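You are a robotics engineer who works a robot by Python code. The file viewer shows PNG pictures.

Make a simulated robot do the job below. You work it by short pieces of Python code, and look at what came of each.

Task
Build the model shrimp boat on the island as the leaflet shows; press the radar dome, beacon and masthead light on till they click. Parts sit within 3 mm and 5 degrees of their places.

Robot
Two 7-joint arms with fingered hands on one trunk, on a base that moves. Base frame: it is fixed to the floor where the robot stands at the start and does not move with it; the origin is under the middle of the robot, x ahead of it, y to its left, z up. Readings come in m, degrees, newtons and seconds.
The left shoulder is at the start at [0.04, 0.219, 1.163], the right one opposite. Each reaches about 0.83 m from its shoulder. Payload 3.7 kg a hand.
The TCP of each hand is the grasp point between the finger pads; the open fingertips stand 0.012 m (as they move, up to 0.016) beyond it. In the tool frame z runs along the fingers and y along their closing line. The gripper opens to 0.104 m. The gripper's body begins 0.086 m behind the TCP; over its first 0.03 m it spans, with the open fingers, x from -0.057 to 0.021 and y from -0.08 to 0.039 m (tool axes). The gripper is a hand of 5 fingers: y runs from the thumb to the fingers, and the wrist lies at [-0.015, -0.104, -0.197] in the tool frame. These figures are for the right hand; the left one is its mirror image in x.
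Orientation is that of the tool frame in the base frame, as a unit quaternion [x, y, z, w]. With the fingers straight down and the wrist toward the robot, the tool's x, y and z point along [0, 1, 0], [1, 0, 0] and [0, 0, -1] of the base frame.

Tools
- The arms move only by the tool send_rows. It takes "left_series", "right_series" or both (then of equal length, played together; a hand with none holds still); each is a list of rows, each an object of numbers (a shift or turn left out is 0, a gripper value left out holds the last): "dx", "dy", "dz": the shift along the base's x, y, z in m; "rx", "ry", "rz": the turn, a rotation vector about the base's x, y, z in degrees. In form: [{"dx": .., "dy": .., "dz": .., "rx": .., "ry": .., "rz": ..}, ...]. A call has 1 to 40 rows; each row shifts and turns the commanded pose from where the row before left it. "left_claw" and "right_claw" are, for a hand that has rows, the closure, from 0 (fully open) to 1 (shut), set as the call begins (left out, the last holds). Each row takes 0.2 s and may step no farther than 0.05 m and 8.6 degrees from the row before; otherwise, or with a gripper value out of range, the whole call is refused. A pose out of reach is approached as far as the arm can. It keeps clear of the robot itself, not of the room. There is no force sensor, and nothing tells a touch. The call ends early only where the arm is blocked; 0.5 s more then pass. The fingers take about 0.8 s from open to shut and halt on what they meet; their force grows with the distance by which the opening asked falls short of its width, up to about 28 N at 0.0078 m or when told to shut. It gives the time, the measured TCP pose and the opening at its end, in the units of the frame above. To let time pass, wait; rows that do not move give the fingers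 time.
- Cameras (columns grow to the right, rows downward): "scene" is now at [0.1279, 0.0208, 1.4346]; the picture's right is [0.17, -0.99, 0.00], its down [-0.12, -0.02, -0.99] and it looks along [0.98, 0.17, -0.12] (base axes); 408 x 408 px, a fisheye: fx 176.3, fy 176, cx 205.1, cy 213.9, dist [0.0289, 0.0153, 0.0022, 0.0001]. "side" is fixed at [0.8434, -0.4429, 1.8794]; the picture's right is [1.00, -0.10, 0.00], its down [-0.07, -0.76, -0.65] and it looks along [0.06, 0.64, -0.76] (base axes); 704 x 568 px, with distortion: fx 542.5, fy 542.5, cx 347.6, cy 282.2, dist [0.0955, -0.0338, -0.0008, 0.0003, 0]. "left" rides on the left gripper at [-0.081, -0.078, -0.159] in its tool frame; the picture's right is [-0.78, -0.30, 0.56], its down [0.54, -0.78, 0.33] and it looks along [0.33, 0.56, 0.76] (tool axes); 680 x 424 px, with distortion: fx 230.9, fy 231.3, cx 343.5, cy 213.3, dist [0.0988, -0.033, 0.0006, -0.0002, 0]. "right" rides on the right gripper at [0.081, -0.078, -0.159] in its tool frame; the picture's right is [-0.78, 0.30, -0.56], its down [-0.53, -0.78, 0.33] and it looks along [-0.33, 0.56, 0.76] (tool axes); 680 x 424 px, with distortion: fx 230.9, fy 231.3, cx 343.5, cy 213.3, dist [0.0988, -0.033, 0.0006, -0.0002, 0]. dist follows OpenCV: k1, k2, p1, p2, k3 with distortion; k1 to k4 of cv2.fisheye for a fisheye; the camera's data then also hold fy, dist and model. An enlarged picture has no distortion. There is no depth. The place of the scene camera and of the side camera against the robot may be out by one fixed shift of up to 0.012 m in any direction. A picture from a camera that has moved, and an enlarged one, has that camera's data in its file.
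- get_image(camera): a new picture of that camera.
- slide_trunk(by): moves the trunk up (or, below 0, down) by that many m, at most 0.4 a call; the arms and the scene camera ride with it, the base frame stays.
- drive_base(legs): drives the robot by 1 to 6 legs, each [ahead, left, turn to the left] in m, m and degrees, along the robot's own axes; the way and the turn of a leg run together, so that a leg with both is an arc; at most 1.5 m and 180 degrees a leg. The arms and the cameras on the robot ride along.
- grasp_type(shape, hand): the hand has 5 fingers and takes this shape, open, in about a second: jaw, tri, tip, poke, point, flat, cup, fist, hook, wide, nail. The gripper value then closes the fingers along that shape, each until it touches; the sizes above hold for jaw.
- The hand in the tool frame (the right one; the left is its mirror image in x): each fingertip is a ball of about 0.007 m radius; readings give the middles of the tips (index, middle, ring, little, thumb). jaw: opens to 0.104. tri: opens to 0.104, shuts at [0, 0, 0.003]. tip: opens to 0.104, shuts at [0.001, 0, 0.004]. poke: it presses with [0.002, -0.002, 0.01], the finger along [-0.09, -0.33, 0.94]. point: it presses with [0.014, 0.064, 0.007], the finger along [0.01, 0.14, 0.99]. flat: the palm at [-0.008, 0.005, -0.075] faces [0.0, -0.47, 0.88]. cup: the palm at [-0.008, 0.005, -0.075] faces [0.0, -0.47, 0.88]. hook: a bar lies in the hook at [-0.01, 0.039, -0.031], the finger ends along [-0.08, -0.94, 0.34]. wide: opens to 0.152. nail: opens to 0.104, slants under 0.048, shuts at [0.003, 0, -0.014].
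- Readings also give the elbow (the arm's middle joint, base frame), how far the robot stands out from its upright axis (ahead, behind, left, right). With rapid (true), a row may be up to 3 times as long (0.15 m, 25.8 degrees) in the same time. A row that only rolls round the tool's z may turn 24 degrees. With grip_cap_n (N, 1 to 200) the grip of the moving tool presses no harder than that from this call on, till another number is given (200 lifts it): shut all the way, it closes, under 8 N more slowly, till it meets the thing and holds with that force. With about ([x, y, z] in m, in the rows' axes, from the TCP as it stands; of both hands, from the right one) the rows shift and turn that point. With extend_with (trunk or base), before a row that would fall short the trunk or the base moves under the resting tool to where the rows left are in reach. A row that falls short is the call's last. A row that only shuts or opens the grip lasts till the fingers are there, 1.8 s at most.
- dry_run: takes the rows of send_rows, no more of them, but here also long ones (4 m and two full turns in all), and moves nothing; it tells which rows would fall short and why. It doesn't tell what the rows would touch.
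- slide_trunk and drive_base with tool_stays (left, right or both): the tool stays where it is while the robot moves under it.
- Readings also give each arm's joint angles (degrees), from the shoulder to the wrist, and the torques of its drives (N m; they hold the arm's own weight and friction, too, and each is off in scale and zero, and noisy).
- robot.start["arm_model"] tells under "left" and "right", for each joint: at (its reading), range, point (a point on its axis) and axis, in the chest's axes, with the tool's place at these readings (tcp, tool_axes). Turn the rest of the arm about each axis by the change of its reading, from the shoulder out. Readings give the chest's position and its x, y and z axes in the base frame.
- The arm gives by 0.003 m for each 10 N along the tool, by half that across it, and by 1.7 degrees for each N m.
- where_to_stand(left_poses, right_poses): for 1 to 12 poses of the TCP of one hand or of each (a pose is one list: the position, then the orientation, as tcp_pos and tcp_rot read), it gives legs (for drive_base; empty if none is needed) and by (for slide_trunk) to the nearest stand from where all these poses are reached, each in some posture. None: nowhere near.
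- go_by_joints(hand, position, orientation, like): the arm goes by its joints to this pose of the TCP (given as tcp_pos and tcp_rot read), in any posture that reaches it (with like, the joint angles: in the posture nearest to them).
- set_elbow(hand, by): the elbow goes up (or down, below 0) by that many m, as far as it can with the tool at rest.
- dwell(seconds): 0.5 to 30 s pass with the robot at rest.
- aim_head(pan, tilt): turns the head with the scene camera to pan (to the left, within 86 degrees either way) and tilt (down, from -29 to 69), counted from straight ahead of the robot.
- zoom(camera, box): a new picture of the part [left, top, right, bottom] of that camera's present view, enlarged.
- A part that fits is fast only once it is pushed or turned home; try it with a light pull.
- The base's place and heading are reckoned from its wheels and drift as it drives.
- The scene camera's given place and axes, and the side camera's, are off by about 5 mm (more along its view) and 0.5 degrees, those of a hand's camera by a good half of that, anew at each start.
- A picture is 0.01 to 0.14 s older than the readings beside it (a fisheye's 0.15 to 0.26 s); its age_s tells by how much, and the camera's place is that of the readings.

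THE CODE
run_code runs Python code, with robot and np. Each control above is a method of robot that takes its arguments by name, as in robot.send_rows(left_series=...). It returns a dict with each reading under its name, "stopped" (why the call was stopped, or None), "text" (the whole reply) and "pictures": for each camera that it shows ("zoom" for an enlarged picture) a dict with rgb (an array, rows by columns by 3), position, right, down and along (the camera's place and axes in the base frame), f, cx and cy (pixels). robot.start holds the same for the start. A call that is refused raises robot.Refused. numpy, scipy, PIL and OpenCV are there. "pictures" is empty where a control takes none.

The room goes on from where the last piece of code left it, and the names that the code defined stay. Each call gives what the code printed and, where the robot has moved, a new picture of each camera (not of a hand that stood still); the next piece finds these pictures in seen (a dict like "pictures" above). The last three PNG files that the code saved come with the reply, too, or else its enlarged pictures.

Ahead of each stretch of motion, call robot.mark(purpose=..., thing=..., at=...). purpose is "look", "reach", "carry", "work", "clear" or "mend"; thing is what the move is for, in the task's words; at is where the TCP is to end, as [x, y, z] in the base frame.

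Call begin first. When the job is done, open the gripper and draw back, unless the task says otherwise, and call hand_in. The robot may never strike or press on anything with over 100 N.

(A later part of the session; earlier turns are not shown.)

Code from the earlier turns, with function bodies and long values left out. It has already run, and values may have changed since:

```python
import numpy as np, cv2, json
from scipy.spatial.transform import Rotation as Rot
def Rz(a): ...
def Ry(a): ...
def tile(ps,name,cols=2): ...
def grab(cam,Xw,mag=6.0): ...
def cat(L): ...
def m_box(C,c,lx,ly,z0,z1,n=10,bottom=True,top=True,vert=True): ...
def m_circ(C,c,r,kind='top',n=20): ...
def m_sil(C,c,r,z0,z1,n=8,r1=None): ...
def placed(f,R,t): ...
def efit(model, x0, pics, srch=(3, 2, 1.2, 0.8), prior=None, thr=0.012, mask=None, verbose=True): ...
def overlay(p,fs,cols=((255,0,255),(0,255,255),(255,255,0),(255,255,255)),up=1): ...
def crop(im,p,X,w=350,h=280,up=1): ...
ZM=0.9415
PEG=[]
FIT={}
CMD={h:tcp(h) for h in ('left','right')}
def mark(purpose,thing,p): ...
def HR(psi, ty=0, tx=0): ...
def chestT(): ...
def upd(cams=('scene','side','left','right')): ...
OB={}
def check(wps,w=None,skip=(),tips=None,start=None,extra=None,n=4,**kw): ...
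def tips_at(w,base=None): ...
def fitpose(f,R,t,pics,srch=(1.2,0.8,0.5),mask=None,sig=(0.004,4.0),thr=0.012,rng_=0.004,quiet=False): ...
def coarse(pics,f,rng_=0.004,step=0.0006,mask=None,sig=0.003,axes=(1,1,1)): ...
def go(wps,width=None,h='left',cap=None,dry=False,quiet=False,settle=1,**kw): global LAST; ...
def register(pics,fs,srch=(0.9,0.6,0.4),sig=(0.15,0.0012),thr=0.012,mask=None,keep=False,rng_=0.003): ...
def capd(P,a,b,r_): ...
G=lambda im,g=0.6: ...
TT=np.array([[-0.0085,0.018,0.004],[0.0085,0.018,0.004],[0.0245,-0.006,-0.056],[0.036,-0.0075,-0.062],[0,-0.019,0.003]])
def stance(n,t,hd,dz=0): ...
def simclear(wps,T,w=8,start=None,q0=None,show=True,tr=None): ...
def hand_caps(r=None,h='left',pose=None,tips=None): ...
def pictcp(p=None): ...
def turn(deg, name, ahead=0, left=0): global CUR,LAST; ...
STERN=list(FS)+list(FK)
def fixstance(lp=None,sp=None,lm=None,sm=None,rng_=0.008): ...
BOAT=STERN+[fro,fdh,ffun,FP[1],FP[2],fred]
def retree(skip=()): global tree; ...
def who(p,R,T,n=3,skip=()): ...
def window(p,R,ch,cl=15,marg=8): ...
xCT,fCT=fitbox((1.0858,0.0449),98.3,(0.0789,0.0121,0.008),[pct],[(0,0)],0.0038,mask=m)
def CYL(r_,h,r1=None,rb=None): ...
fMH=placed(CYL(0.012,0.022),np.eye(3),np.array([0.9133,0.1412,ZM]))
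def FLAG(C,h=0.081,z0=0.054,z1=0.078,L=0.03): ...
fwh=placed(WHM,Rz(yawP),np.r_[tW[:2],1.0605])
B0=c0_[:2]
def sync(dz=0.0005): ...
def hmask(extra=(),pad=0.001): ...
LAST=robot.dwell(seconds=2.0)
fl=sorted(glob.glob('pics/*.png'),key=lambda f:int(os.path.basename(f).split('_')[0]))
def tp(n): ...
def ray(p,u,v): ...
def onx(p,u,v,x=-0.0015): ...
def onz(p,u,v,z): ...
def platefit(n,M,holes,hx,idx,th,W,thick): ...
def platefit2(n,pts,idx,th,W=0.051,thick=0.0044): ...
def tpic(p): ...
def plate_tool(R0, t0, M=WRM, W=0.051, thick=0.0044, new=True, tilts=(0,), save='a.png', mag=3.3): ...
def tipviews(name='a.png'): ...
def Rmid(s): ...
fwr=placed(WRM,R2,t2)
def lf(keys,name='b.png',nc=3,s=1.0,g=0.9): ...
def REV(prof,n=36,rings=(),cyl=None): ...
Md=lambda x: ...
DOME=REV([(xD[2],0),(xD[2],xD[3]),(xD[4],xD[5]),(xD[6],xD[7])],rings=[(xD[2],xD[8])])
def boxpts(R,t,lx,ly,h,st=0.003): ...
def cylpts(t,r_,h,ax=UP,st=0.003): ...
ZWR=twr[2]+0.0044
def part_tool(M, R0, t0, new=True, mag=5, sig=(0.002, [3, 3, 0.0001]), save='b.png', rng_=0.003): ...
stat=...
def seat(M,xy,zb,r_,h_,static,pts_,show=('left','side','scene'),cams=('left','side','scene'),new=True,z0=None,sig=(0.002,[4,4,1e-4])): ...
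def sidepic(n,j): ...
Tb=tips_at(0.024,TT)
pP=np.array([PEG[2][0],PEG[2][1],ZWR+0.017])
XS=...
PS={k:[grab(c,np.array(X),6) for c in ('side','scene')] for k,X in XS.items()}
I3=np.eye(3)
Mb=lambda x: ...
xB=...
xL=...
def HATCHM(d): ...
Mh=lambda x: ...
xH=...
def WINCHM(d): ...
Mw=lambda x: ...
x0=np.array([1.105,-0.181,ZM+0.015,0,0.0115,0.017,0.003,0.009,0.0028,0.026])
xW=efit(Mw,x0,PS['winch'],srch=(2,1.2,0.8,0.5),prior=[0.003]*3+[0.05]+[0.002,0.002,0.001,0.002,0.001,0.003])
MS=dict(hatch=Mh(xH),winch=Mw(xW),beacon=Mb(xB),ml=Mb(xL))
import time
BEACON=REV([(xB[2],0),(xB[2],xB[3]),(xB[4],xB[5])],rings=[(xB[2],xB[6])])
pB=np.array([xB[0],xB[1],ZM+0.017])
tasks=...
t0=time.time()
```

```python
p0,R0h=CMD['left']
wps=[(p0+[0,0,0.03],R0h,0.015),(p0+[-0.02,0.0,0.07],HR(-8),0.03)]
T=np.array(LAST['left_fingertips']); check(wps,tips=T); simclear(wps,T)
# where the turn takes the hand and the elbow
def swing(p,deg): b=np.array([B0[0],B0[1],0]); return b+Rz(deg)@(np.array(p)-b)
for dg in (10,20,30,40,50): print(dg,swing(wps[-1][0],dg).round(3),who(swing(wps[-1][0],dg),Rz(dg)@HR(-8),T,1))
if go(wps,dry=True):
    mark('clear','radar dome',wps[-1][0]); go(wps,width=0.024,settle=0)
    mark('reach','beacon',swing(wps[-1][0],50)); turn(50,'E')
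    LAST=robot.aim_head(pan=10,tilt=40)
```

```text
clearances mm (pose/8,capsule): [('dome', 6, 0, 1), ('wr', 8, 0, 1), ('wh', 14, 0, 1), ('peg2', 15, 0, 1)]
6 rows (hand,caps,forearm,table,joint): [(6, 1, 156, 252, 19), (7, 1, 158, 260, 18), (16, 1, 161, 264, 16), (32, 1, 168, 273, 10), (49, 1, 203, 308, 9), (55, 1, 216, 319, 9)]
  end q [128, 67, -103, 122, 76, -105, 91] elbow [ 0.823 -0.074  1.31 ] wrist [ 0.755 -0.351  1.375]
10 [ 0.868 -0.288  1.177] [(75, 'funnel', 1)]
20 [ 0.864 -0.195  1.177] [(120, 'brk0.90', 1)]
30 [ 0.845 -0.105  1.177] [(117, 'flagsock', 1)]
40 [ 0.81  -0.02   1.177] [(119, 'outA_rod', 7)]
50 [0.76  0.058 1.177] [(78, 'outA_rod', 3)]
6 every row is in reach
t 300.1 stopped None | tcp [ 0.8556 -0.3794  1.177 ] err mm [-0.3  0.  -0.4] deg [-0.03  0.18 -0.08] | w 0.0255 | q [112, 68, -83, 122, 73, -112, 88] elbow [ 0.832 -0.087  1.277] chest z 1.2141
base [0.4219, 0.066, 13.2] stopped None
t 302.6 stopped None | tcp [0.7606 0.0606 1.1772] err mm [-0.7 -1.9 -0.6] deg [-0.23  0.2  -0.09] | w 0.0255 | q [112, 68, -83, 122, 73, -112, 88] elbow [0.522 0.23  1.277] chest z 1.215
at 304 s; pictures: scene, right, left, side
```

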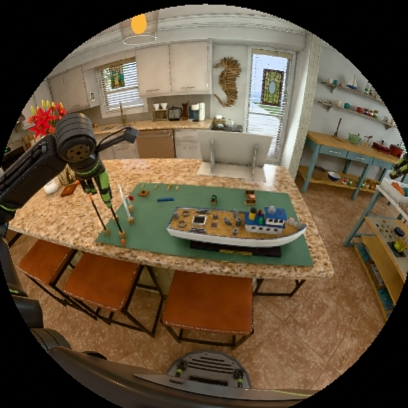

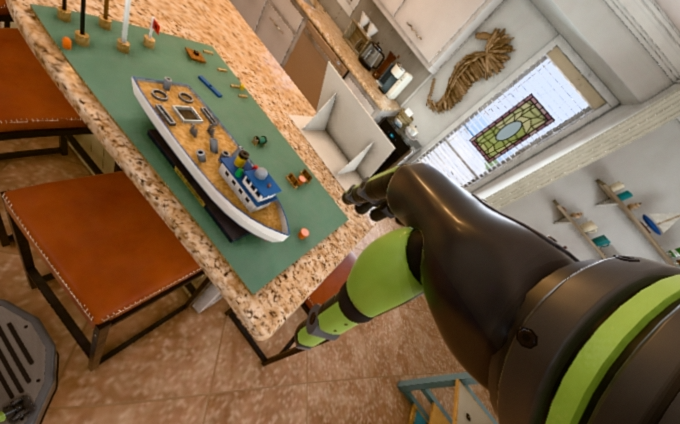

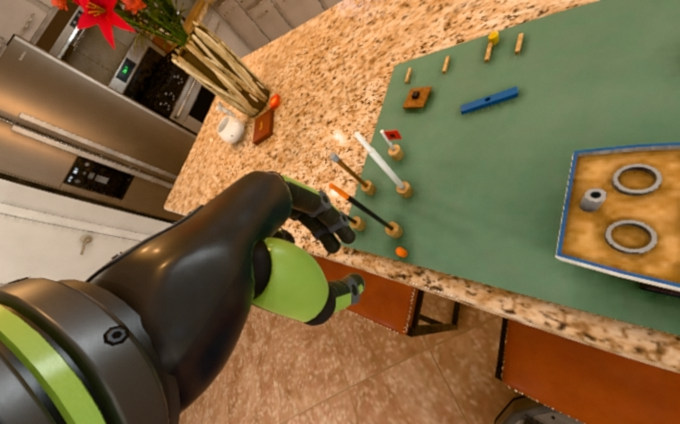

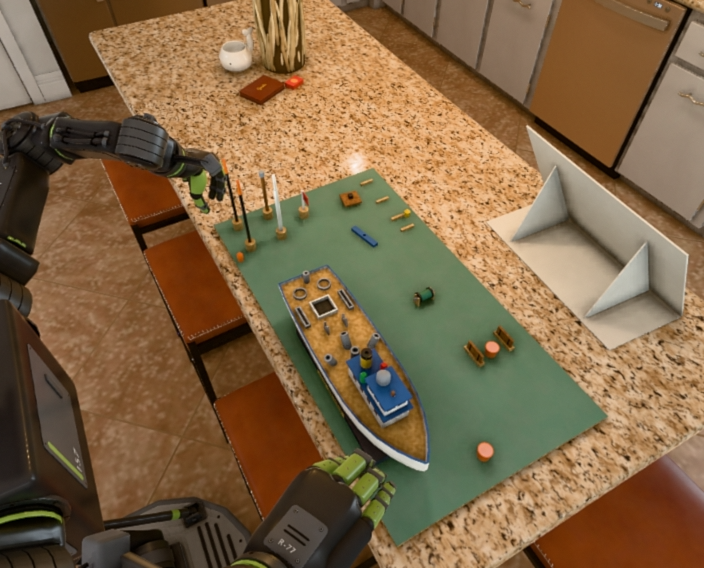

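```python
print(type(fMH),type(fCT),type(FLAG))
fB=placed(BEACON,I3,np.array([xB[0],xB[1],ZM]))
HOLD_XY=dict(flag=(0.9914,0.1823),mast=(0.9133,0.1412),boom=(0.9121,0.2201),outA=(0.8345,0.1402),outB=(0.8334,0.2191))
fHold={k:placed(CYL(0.012,0.022),I3,np.array([*v,ZM])) for k,v in HOLD_XY.items()}
fixstance(lp=[(0.88,-0.10,1.03),(0.86,0.15,0.95),(1.09,0.04,0.95)],lm=STERN+[fB,fCT,fHold['mast'],fHold['outA']],sp=[(0.88,-0.38,1.06),(0.88,-0.16,1.03),(0.86,0.15,0.95)],sm=STERN+BOAT+[fwh,fwr,fB,fHold['mast'],fHold['outA']])
sync(); c0_,Rc0=chestT(); H0=np.degrees(np.arctan2(Rc0[1,0],Rc0[0,0])); B0=c0_[:2].copy(); print(c0_,H0,CMD['left'][0])
```

```text
<class 'function'> <class 'function'> <class 'function'>
  reg ('left', 93) inl 290/300 things seemed off by [ 4.6 -4.9  1.9] rot [ 0.14  0.19 -0.5 ]
  reg ('scene', 93) inl 1112/1185 things seemed off by [-0.1 -7.8  0.5] rot [-0.08  0.02 -0.98]
scale 0.9838 dz 11.2 tilt [0.01 0.05] left [0.37 0.07 0.1 ] [ 1.6 -0.6  4.2]
stance change [-0.8 -5.6] 0.66
   ('left', 93) [0.2 0.4 1.4] [0.09 0.18 0.11]
   ('scene', 93) [-0.9 -1.7  0.4] [-0.07  0.01 -0.33]
[ 0.3394 -0.2627  1.2231] -1.4774439482730741 [0.7569 0.0649 1.1775]
at 304 s; pictures: a.png
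```

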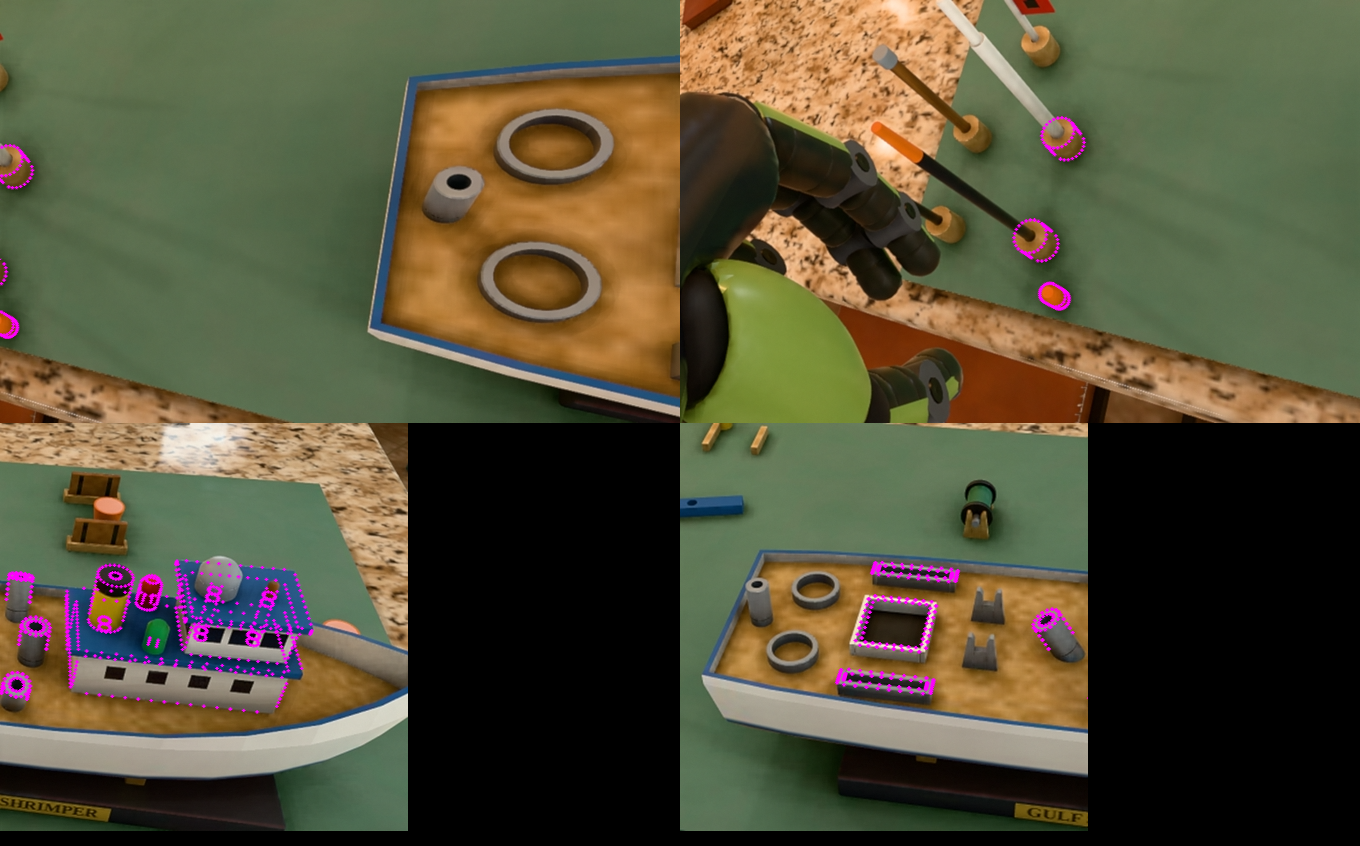

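```python
X=np.array([PEG[1][0],PEG[1][1],ZWR+0.008])
ps=[grab(c,X,6) for c in ('side','scene','right')]
mD=hmask(extra=[(X-[0,0,0.008],X+[0,0,0.012],0.013)])
for p in ps[1:]: register([p],stat,mask=mD)
R2,t2=fitpose(DOME,I3,np.array([PEG[1][0],PEG[1][1],ZWR]),ps,sig=(0.002,[4,4,1e-4]),rng_=0.002)
print((1000*(t2-[PEG[1][0],PEG[1][1],ZWR])).round(1))
fdome=placed(DOME,R2,t2)
tile([G(crop(overlay(p,f_,up=u),p,X,480,400,u),0.65) for f_ in ([fdome,fwr],[]) for p,u in zip(ps,(2,5,4))],'a.png',3)
```

```text
reg ('scene', 93) inl 318/369 things seemed off by [-1.9 -1.6  1.1] rot [ 0.05  0.02 -0.07]
  reg ('right', 93) inl 312/389 things seemed off by [-2.7 -1.2 -2.3] rot [-0.09  0.18  0.01]
  fit: [('side', 53, 57, 0.08), ('scene', 54, 57, 0.14), ('right', 53, 56, 0.16)]
  pose [ 0.8772 -0.3794  1.0922] moved [-0.1 -0.   1.3] [-0.1  -0.22  0.  ] | yaw 0.00 up [-0.22  0.1 ]
[-0.1 -0.   1.3]
at 304 s; pictures: a.png
```

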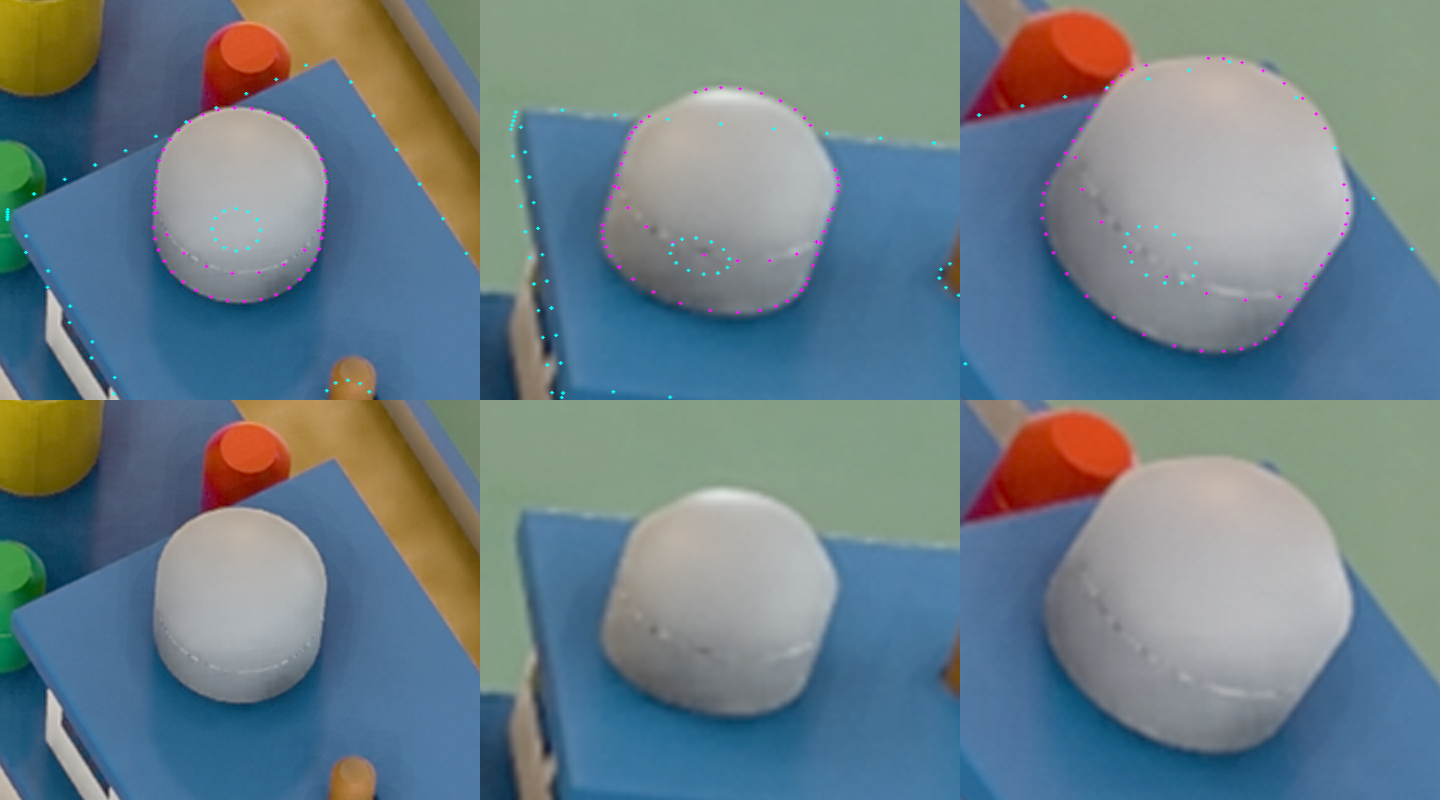

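```python
psiB=92; Rg=HR(psiB); gB=np.array([0.0003,0.0018,0.0035]); hB=0.0135
pg=np.array([xB[0],xB[1],ZM+hB])-Rg@gB; print(pg)
Tb=tips_at(0.022,TT); p0,R0h=CMD['left']
wps=[(np.array([0.765,0.075,1.09]),HR(72),0.03),(pg+[-0.012,-0.012,0.055],Rg,0.03),(pg+[0,0,0.022],Rg,0.012)]
retree(('beacon',)); check(wps+[(pg,Rg,0.006)],tips=Tb,skip=('beacon',),n=5); simclear(wps+[(pg,Rg,0.006)],Tb); retree()
print(who(pg,Rg,Tb,4)); cs=hand_caps(pose=(pg,Rg),tips=Tb); P=OB['outA_rod']; print([(i,round(1000*capd(P,*c))) for i,c in enumerate(cs)])
print(P.min(0),P.max(0))
go(wps,dry=True)
```

```text
[0.7999 0.1153 0.9585]
  clearances mm (pose/26,capsule): [('outA', 8, 25, 1), ('outA_rod', 9, 25, 13), ('outB', 52, 25, 0), ('outB_rod', 55, 24, 0), ('mastH_rod', 78, 25, 17)]
16 rows (hand,caps,forearm,table,joint): [(77, 0, 252, 323, 9), (64, 0, 241, 306, 9), (50, 0, 224, 282, 9), (44, 0, 206, 259, 9), (40, 0, 185, 234, 10), (34, 0, 160, 207, 10), (28, 0, 134, 179, 11), (25, 13, 114, 158, 13), (19, 13, 102, 144, 14), (14, 13, 94, 134, 16), (11, 13, 87, 124, 17), (9, 13, 84, 117, 18), (8, 1, 82, 111, 18), (8, 1, 81, 106, 19), (8, 1, 80, 101, 19), (8, 1, 80, 100, 20)]
  end q [106, 52, -125, 101, 72, -95, 141] elbow [0.586 0.187 1.271] wrist [0.789 0.01  1.156]
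[(4, 'beacon', 3), (8, 'outA', 1), (9, 'outA_rod', 13), (52, 'outB', 0)]
[(0, 13), (1, 16), (2, 31), (3, 33), (4, 49), (5, 48), (6, 50), (7, 65), (8, 60), (9, 61), (10, 39), (11, 43), (12, 46), (13, 9), (14, 30), (15, 50), (16, 45), (17, 84)]
[0.8305 0.1362 0.9615] [0.8385 0.1442 1.1445]
12 every row is in reach
at 304 s; pictures: scene, side
```

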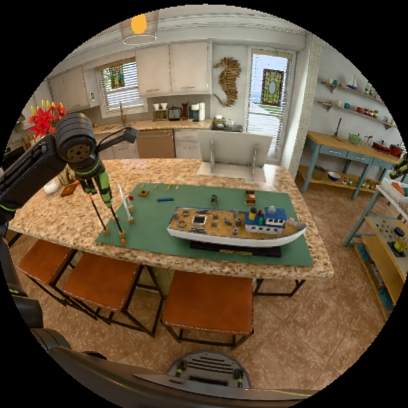

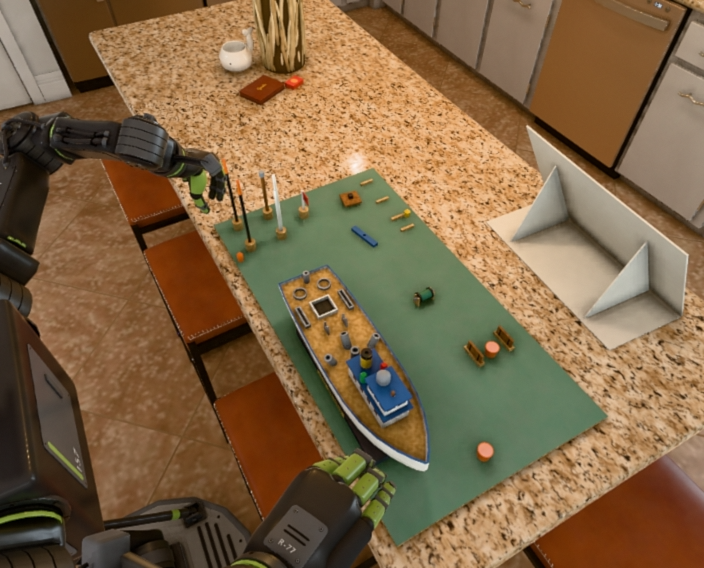

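```python
def POLE(segs,z0=0.0,bottom=False):
    # segs: (radius, z from, z to); origin at the foot
    def g(C):
        L=[]
        for i,(r_,a_,b_) in enumerate(segs):
            a2=max(a_,z0)
            if b_>a2+0.003: L.append(m_sil(C,(0,0),r_,a2+0.001,b_-0.001,max(3,int((b_-a2)/0.006))))
            nxt=segs[i+1][0] if i+1<len(segs) else 0
            if nxt<r_-0.0003: L.append(m_circ(C,(0,0,b_),r_,'top' if nxt==0 else 'front',12))
            elif nxt>r_+0.0003: L.append(m_circ(C,(0,0,b_),nxt,'front',12))
            else: L.append(m_circ(C,(0,0,b_),r_,'front',10))
        if bottom: L.append(m_circ(C,(0,0,0),segs[0][0],'bottom',12))
        return cat(L)
    return g
def lean(a,b): return Rot.from_rotvec([-b,a,0]).as_matrix()
upd(); m=hmask()
Xp=np.array([0.87,0.18,ZM+0.10])
stL=[fB,fCT]+list(fHold.values())
pl=[grab('left',np.array([0.87,0.17,ZM+0.06]),4),grab('left',np.array([0.85,0.16,ZM+0.17]),4),grab('left',np.array([1.10,0.11,ZM]),3.5),grab('left',np.array([0.99,0.18,ZM+0.05]),6),grab('left',np.array([1.12,0.174,ZM+0.01]),6)]
register(pl[:1]+pl[2:3],stL,mask=m)
psn=[grab('scene',Xp,5),grab('scene',np.array([1.08,0.15,ZM+0.02]),6)]; register(psn,stL,mask=m)
psd=[grab('side',Xp,5.5),grab('side',np.array([1.06,0.18,ZM+0.02]),6)]
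SEG=dict(outA=lambda d:[(d[0],0,d[1]),(d[0],d[1],d[2])],mast=lambda d:[(d[0],0,d[1]),(d[3],d[1],d[2])],boom=lambda d:[(d[0],0,d[1]),(d[3],d[1],d[2])]); SEG['outB']=SEG['outA']
D0=dict(outA=[0.0035,0.172,0.201,0.0035],outB=[0.0035,0.172,0.201,0.0035],mast=[0.0045,0.1445,0.187,0.0033],boom=[0.004,0.127,0.137,0.005])
XP={}; FPole={}
for k in ('outA','outB','mast','boom'):
    Mp=lambda x,k=k: placed(POLE(SEG[k](x[4:]),0.026),lean(x[2],x[3]),np.array([x[0],x[1],ZM]))
    best=None; P_=[pl[0],pl[1],psn[0],psd[0]]
    x=np.r_[HOLD_XY[k],0,0,D0[k]]
    x=efit(Mp,x,P_,srch=(4,3,2),prior=[0.0005]*2+[0.04]*2+[1e-5]*4,mask=m,verbose=False)
    x=efit(Mp,x,P_,srch=(2,1.2,0.8,0.5),prior=[0.001]*2+[0.04]*2+[0.0005,0.002,0.002,0.0005],mask=m); XP[k]=x; FPole[k]=Mp(x)
    print(k,x[:2],'lean',np.degrees(x[2:4]).round(2),(1000*x[4:]).round(1))
fl=[lambda C:cat([g(C) for g in FPole.values()])]
tile([G(overlay(p,fl),0.7) for p in (pl[0],pl[1],psd[0])]+[G(overlay(psn[0],fl,up=1),0.7)],'a.png',2)
```

```text
reg ('left', 94) inl 352/379 things seemed off by [0.3 0.5 0.8] rot [0.07 0.02 0.  ]
  reg ('scene', 94) inl 525/553 things seemed off by [ 1.7 -1.3 -0.1] rot [ 0.11  0.09 -0.22]
Traceback (most recent call last):
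  File "code234", line 31, in <module>
    x=efit(Mp,x,P_,srch=(2,1.2,0.8,0.5),prior=[0.001]*2+[0.04]*2+[0.0005,0.002,0.002,0.0005],mask=m); XP[k]=x; FPole[k]=Mp(x)
  File "code27", line 60, in efit
    x=least_squares(res,x,x_scale=0.001,loss='cauchy',f_scale=max(1.0,s*1.0)).x
      ~~~~~~~~~~~~~^^^^^^^^^^^^^^^^^^^^^^^^^^^^^^^^^^^^^^^^^^^^^^^^^^^^^^^^^^
  File "code27", line 56, in res
    f=model(x); o=[((np.atleast_2d(proj(q,f(q['position'])[0]))[v]-e)*nn).sum(1)*m/max(0.15,0.6*m) for q,v,e,nn,m in D]
                     ~~~~~~~~~~~~~~~~~~~~~~~~~~~~~~~~~~~~~~~~~~^^^
IndexError: boolean index did not match indexed array along axis 0; size of axis is 80 but size of corresponding boolean axis is 78
at 304 s; pictures: 1445_zoom.png, 1446_zoom.png, 1447_zoom.png
```

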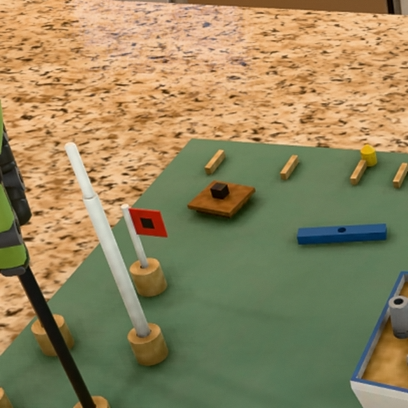

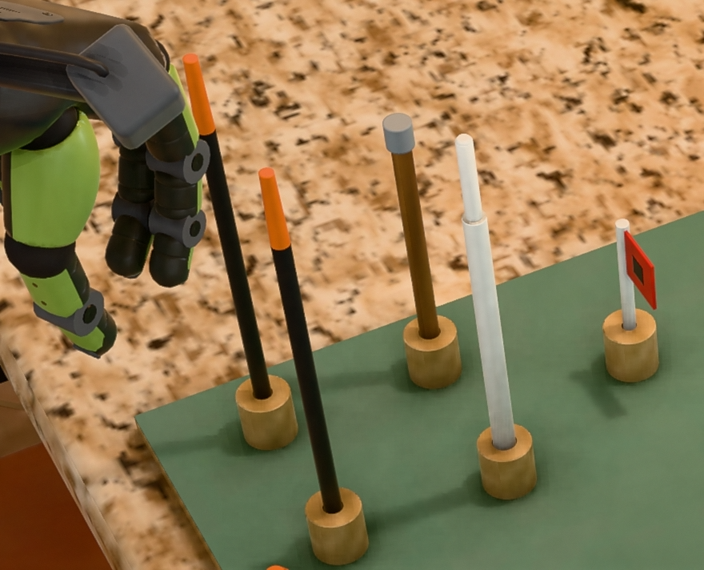

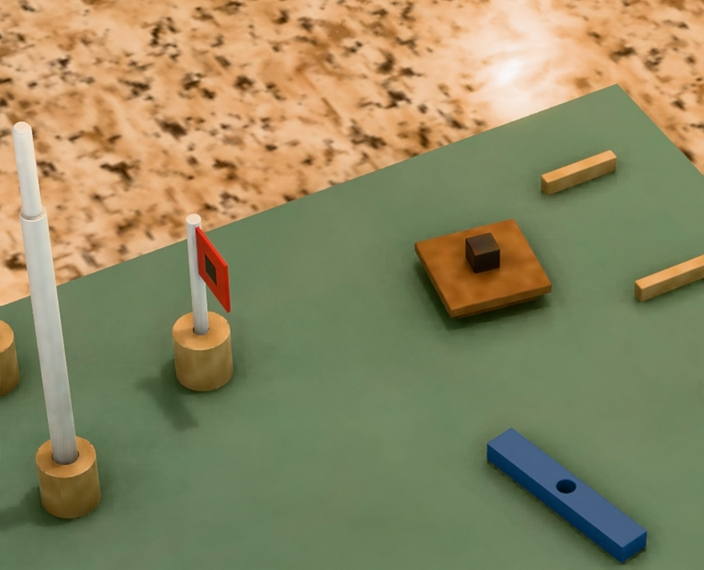

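```python
def POLE(kind,d,z0=0.0,bottom=False):
    r0,z1,z2,r1=d
    def g(C):
        L=[m_sil(C,(0,0),r0,z0+0.001,z1-0.002,24)]
        if kind=='out': L+=[m_sil(C,(0,0),r0,z1+0.001,z2-0.001,6,r1),m_circ(C,(0,0,z1),r0,'front',10),m_circ(C,(0,0,z2),r1,'top',12)]
        if kind=='mast': L+=[m_sil(C,(0,0),r1,z1+0.004,z2-0.002,8),m_circ(C,(0,0,z1),r0,'front',10),m_circ(C,(0,0,z2),r1*0.8,'back',12)]
        if kind=='boom': L+=[m_sil(C,(0,0),r1,z1+0.001,z2-0.001,4),m_circ(C,(0,0,z1),r1,'bottom',12),m_circ(C,(0,0,z2),r1,'top',14)]
        if bottom: L.append(m_circ(C,(0,0,0),r0,'bottom',12))
        return cat(L)
    return g
KIND=dict(outA='out',outB='out',mast='mast',boom='boom')
D0=dict(outA=[0.0035,0.165,0.201,0.0028],outB=[0.0035,0.165,0.201,0.0028],mast=[0.0045,0.1445,0.187,0.0034],boom=[0.004,0.124,0.137,0.0056])
for k in KIND:
    Mp=lambda x,k=k: placed(POLE(KIND[k],x[4:],0.028),lean(x[2],x[3]),np.array([x[0],x[1],ZM]))
    P_=[pl[0],pl[1],psn[0],psd[0]]
    x=np.r_[HOLD_XY[k],0,0,D0[k]]
    x=efit(Mp,x,P_,srch=(3,2.5,2),prior=[0.0005]*2+[0.04]*2+[1e-5,0.003,0.003,1e-5],mask=m,verbose=False)
    x=efit(Mp,x,P_,srch=(2,1.2,0.8,0.5),prior=[0.001]*2+[0.04]*2+[0.0005,0.002,0.002,0.0005],mask=m); XP[k]=x; FPole[k]=Mp(x)
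    print(k,x[:2],'lean',np.degrees(x[2:4]).round(2),(1000*x[4:]).round(1))
fl=[lambda C:cat([g(C) for g in FPole.values()])]
tile([G(overlay(p,fl),0.7) for p in (pl[0],pl[1],psd[0])]+[G(overlay(psn[0],fl,up=1),0.7)],'a.png',2)
Xh=np.array([1.12,0.174,ZM+0.01]); P_=[pl[4],psd[1],psn[1]]
xH=efit(Mh,[1.1196,0.1735,np.radians(-8.3),0.0448,0.043,0.005,0.009,0.011,0.022],P_,srch=(2,1.2,0.8,0.5),prior=[0.003,0.003,0.05,0.002,0.002,0.002,0.002,0.002,0.002]); print('hatch',xH,np.degrees(xH[2]))
tile([G(crop(overlay(p,f_,up=u),p,Xh,480,380,u),0.65) for f_ in ([Mh(xH)],[]) for p,u in zip(P_,(2,3,5))],'b.png',3)
```

```text
fit: [('left', 74, 76, 0.05), ('left', 75, 76, 0.05), ('scene', 43, 43, 0.18), ('side', 74, 77, 0.09)]
outA [0.8346 0.1402] lean [0.11 0.51] [  3.6 164.5 199.4   2.9]
  fit: [('left', 11, 17, 0.31), ('left', 10, 18, 0.35), ('scene', 62, 62, 0.05), ('side', 51, 51, 0.03)]
outB [0.8334 0.219 ] lean [0.12 0.37] [  3.6 165.7 201.1   2.8]
  fit: [('left', 53, 53, 0.02), ('left', 72, 72, 0.02), ('scene', 75, 75, 0.11), ('side', 72, 75, 0.03)]
mast [0.9134 0.1412] lean [0.16 0.31] [  5.  146.5 185.3   3.5]
  fit: [('left', 72, 75, 0.06), ('left', 73, 75, 0.05), ('scene', 10, 21, 1.42), ('side', 76, 76, 0.08)]
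boom [0.9124 0.2205] lean [0.11 0.43] [  4.2 126.3 138.    6.1]
  fit: [('left', 101, 104, 0.11), ('side', 96, 102, 0.12), ('scene', 99, 104, 0.25)]
hatch [ 1.1188  0.1744 -0.1466  0.0449  0.0449  0.0064  0.0108  0.0111  0.0216] -8.401023342187178
at 304 s; pictures: a.png, b.png
```

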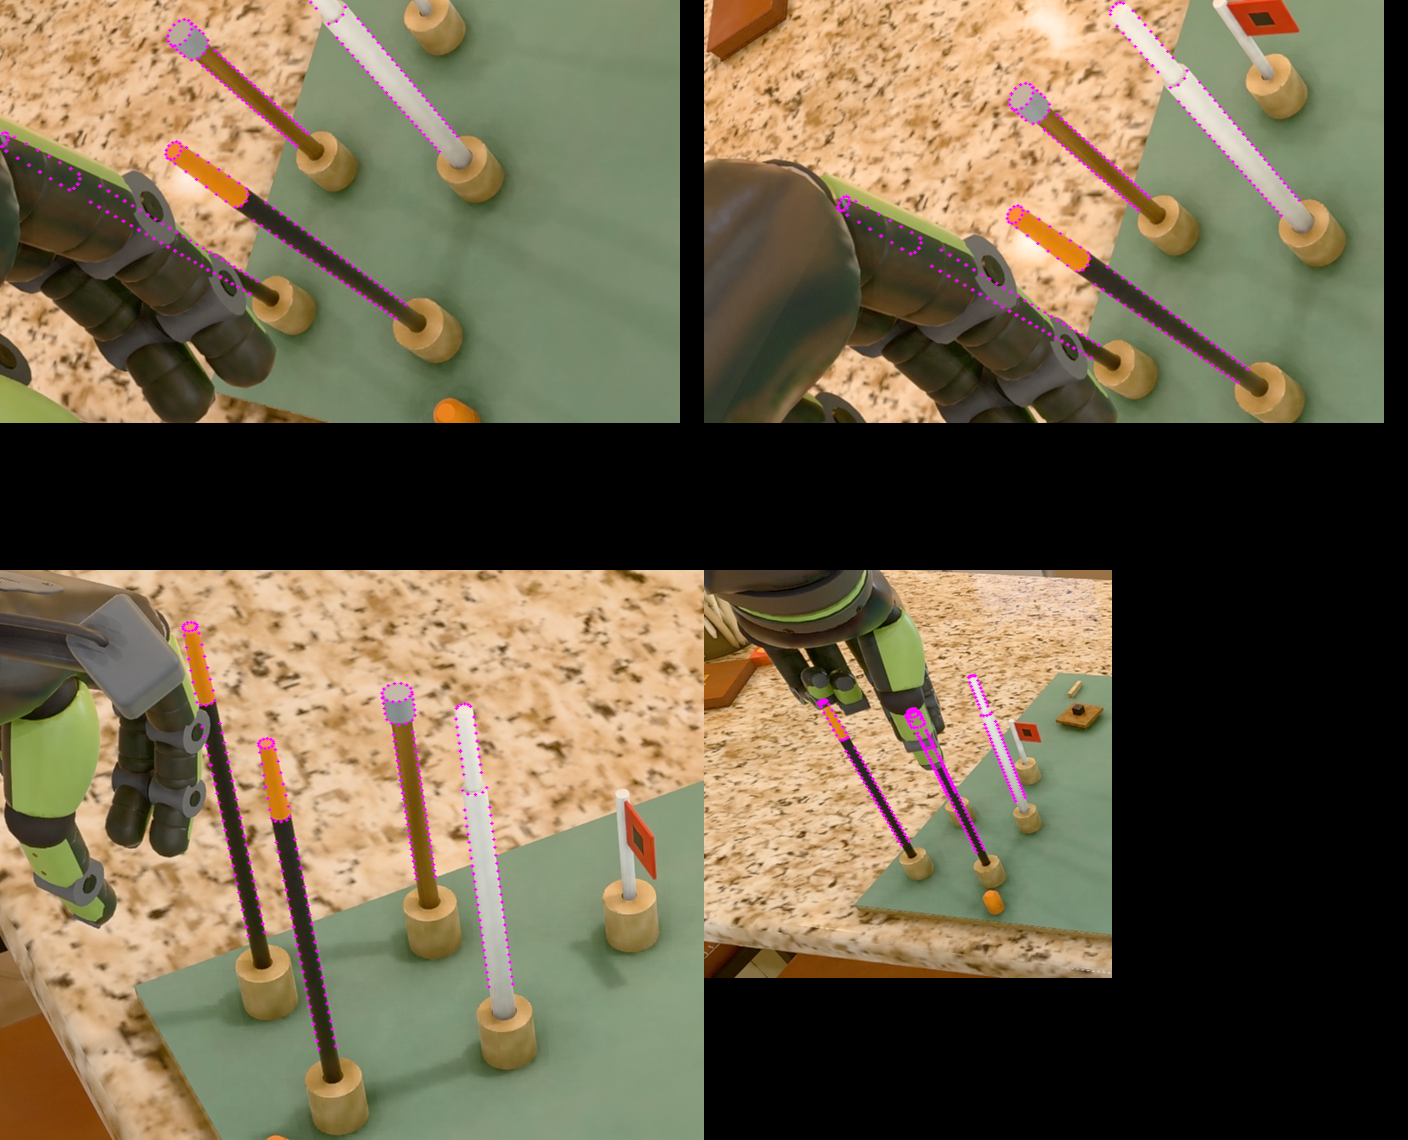

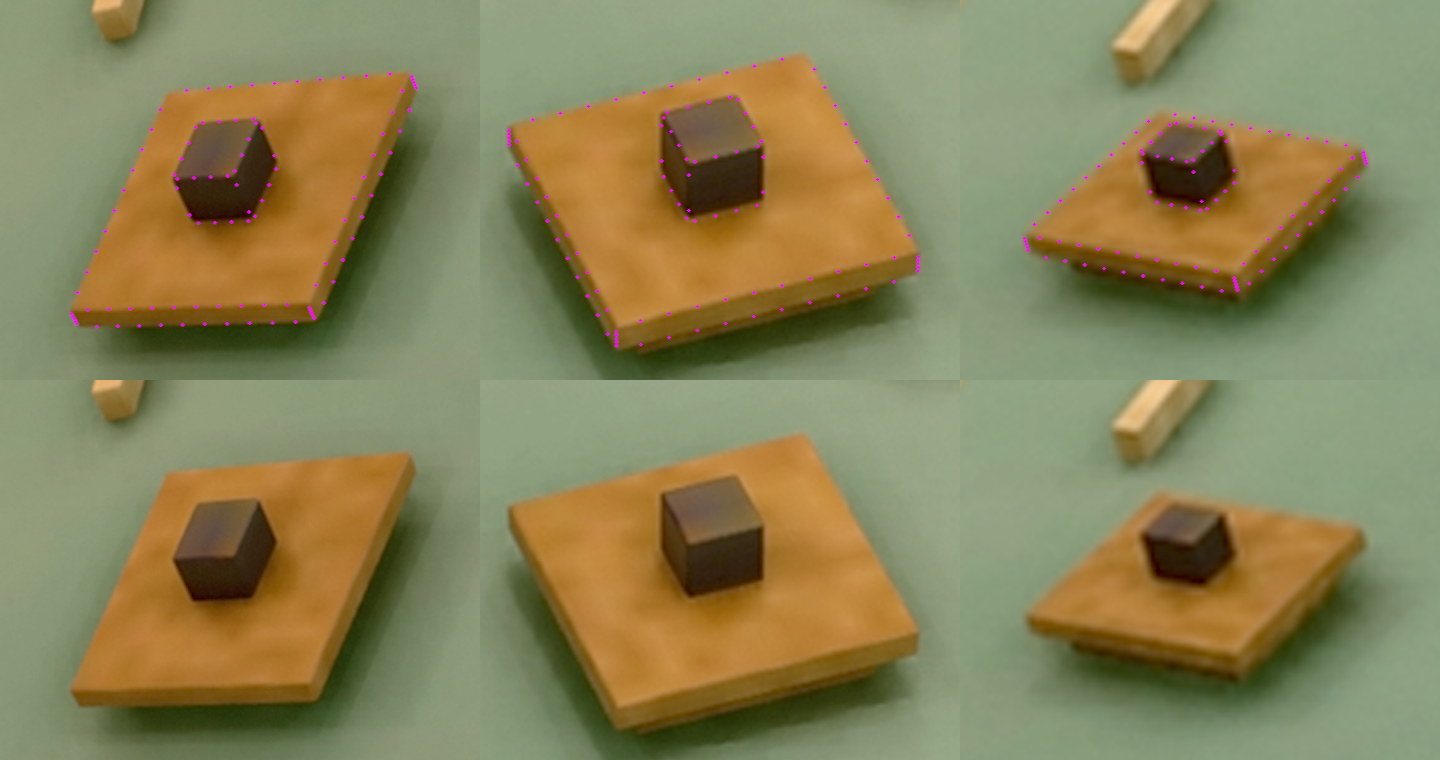

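```python
def HATCHM(d,plug=None):
    lx,ly,z0,z1,k,zk=d
    def hid(C,P,lo,hi):
        D=C-P; S=P[:,None]+np.linspace(0.0006,0.04,50)[None,:,None]*(D/np.linalg.norm(D,axis=1)[:,None])[:,None]
        return ((S>np.array(lo)+2e-4)&(S<np.array(hi)-2e-4)).all(2).any(1)
    def g(C):
        L=[m_box(C,(0,0),lx,ly,z0,z1,10),m_box(C,(0,0),k,k,z1,zk,4)]
        if plug is not None: L.append(m_box(C,(0,0),plug[0],plug[1],0,z0,10,top=False))
        P,T,v=cat(L); v=v&~hid(C,P,(-lx/2,-ly/2,z0),(lx/2,ly/2,z1))&~hid(C,P,(-k/2,-k/2,z1),(k/2,k/2,zk)); return P,T,v
    return g
Mh2=lambda x: placed(HATCHM(x[3:9],x[9:]),Rz(np.degrees(x[2])),np.array([x[0],x[1],ZM]))
P_=[pl[4],grab('side',Xh,6),psn[1],grab('right',Xh,6)]
for pl0 in ((0.0355,0.0328),(0.0328,0.0355),(0.0355,0.0355),(0.033,0.033)):
    x=efit(Mh2,np.r_[xH,pl0],P_[:3],srch=(0.9,0.6,0.4),prior=[0.003,0.003,0.05]+[0.002]*8); print(pl0,x[:2],np.degrees(x[2]).round(2),(1000*x[3:]).round(1))
    if pl0==(0.0355,0.0328): xH2=x
tile([G(crop(overlay(p,f_,up=u),p,Xh,740,480,u),0.55) for f_ in ([Mh2(xH2)],[]) for p,u in zip(P_[1:3],(4,8))],'b.png',2)
print(FIT['coam'])
```

```text
fit: [('left', 111, 114, 0.09), ('side', 105, 114, 0.11), ('scene', 115, 128, 0.36)]
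(0.0355, 0.0328) [1.1188 0.1744] -8.34 [44.9 44.9  6.3 10.7 11.1 21.5 35.1 31.3]
  fit: [('left', 111, 114, 0.09), ('side', 107, 117, 0.1), ('scene', 123, 129, 0.31)]
(0.0328, 0.0355) [1.1189 0.1745] -8.35 [44.9 44.9  6.2 10.7 11.1 21.5 35.3 35.1]
  fit: [('left', 111, 114, 0.09), ('side', 107, 117, 0.1), ('scene', 123, 129, 0.32)]
(0.0355, 0.0355) [1.1189 0.1745] -8.35 [44.9 44.9  6.2 10.7 11.1 21.5 35.3 35.1]
  fit: [('left', 101, 104, 0.1), ('side', 105, 114, 0.1), ('scene', 115, 124, 0.26)]
(0.033, 0.033) [1.1188 0.1744] -8.36 [44.9 44.9  6.3 10.7 11.1 21.5 28.8 31.2]
[ 0.8787 -0.1581  1.0331 -0.0074  0.0424  0.0394  0.0363  0.0336]
at 304 s; pictures: b.png
```

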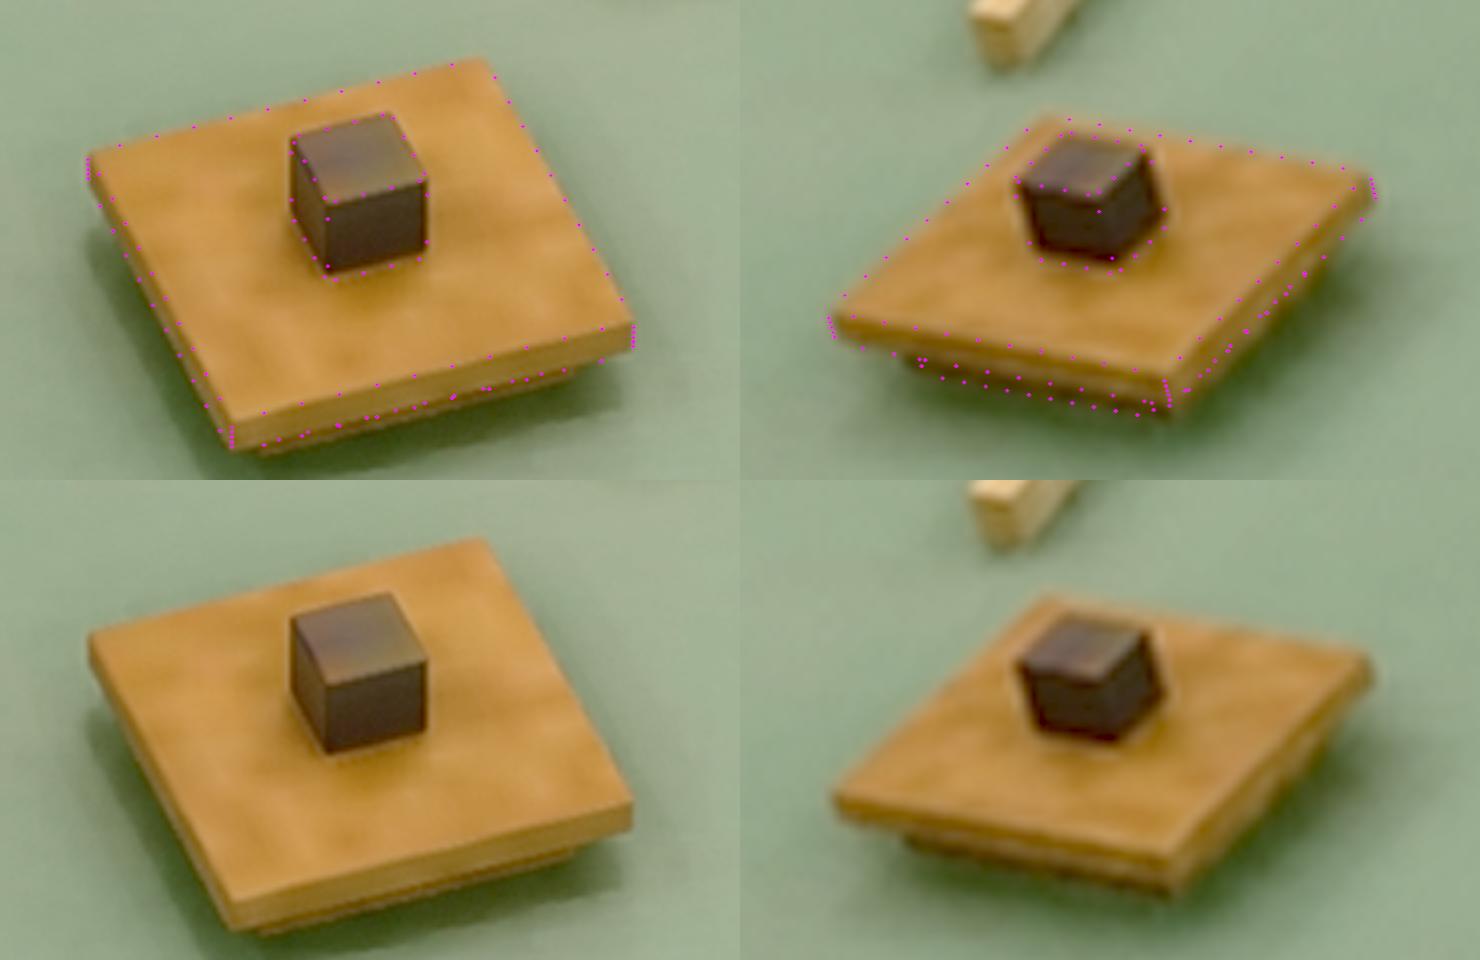

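```python
xH=x=efit(Mh2,np.r_[xH2[:9],0.0355,0.0355],P_[:3],srch=(0.9,0.6,0.4),prior=[0.003,0.003,0.05]+[0.002]*8); HATCH=HATCHM(xH[3:9],xH[9:]); fH=Mh2(xH)
mark('reach','beacon',pg)
go(wps,width=0.022,settle=2); print(LAST['left_fingertips'])
upd(); m=hmask(); pc,Rc_=pictcp(); tB=np.array([xB[0],xB[1],ZM])
R2,t2=part_tool(BEACON,Rc_.T,Rc_.T@(tB-pc),new=False,sig=([0.002,0.002,0.001],[1e-3]*3),mag=3.5)
print('map',pc+Rc_@t2,'hand-cmd',pc-CMD['left'][0])
p=grab('side',pc+[0,0,0.03],4); tile([G(p['rgb'],0.7),G(grab('scene',pc+[0,0,0.05],5)['rgb'],0.7)],'a.png',2)
```

```text
fit: [('left', 111, 114, 0.09), ('side', 107, 117, 0.1), ('scene', 123, 129, 0.32)]
t 307.1 stopped None | tcp [0.8009 0.114  0.9807] err mm [ 1.1 -1.2  0.2] deg [-0.22  0.07 -0.01] | w 0.023 | q [103, 55, -117, 101, 70, -101, 138] elbow [0.58  0.194 1.256] chest z 1.2131
[[-0.0079, 0.0185, 0.0043], [0.0087, 0.0177, 0.0037], [0.025, -0.0071, -0.0548], [0.0371, -0.0085, -0.0614], [0.0, -0.0192, 0.0033]]
  fit: [('left', 39, 47, 0.06)]
  pose [0.0015 0.0015 0.0397] moved [ 0.7 -1.1  0.8] [0. 0. 0.] | yaw -178.03 up [ 0.17 -0.02]
  tips in part frame mm [[8.8, 17.0, 35.4], [-7.5, 15.7, 36.0], [2.3, -20.3, 36.4]]
map [0.7988 0.1159 0.9407] hand-cmd [ 0.0006 -0.0008 -0.0002]
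at 307 s; pictures: scene, left, side, b.png, a.png
```

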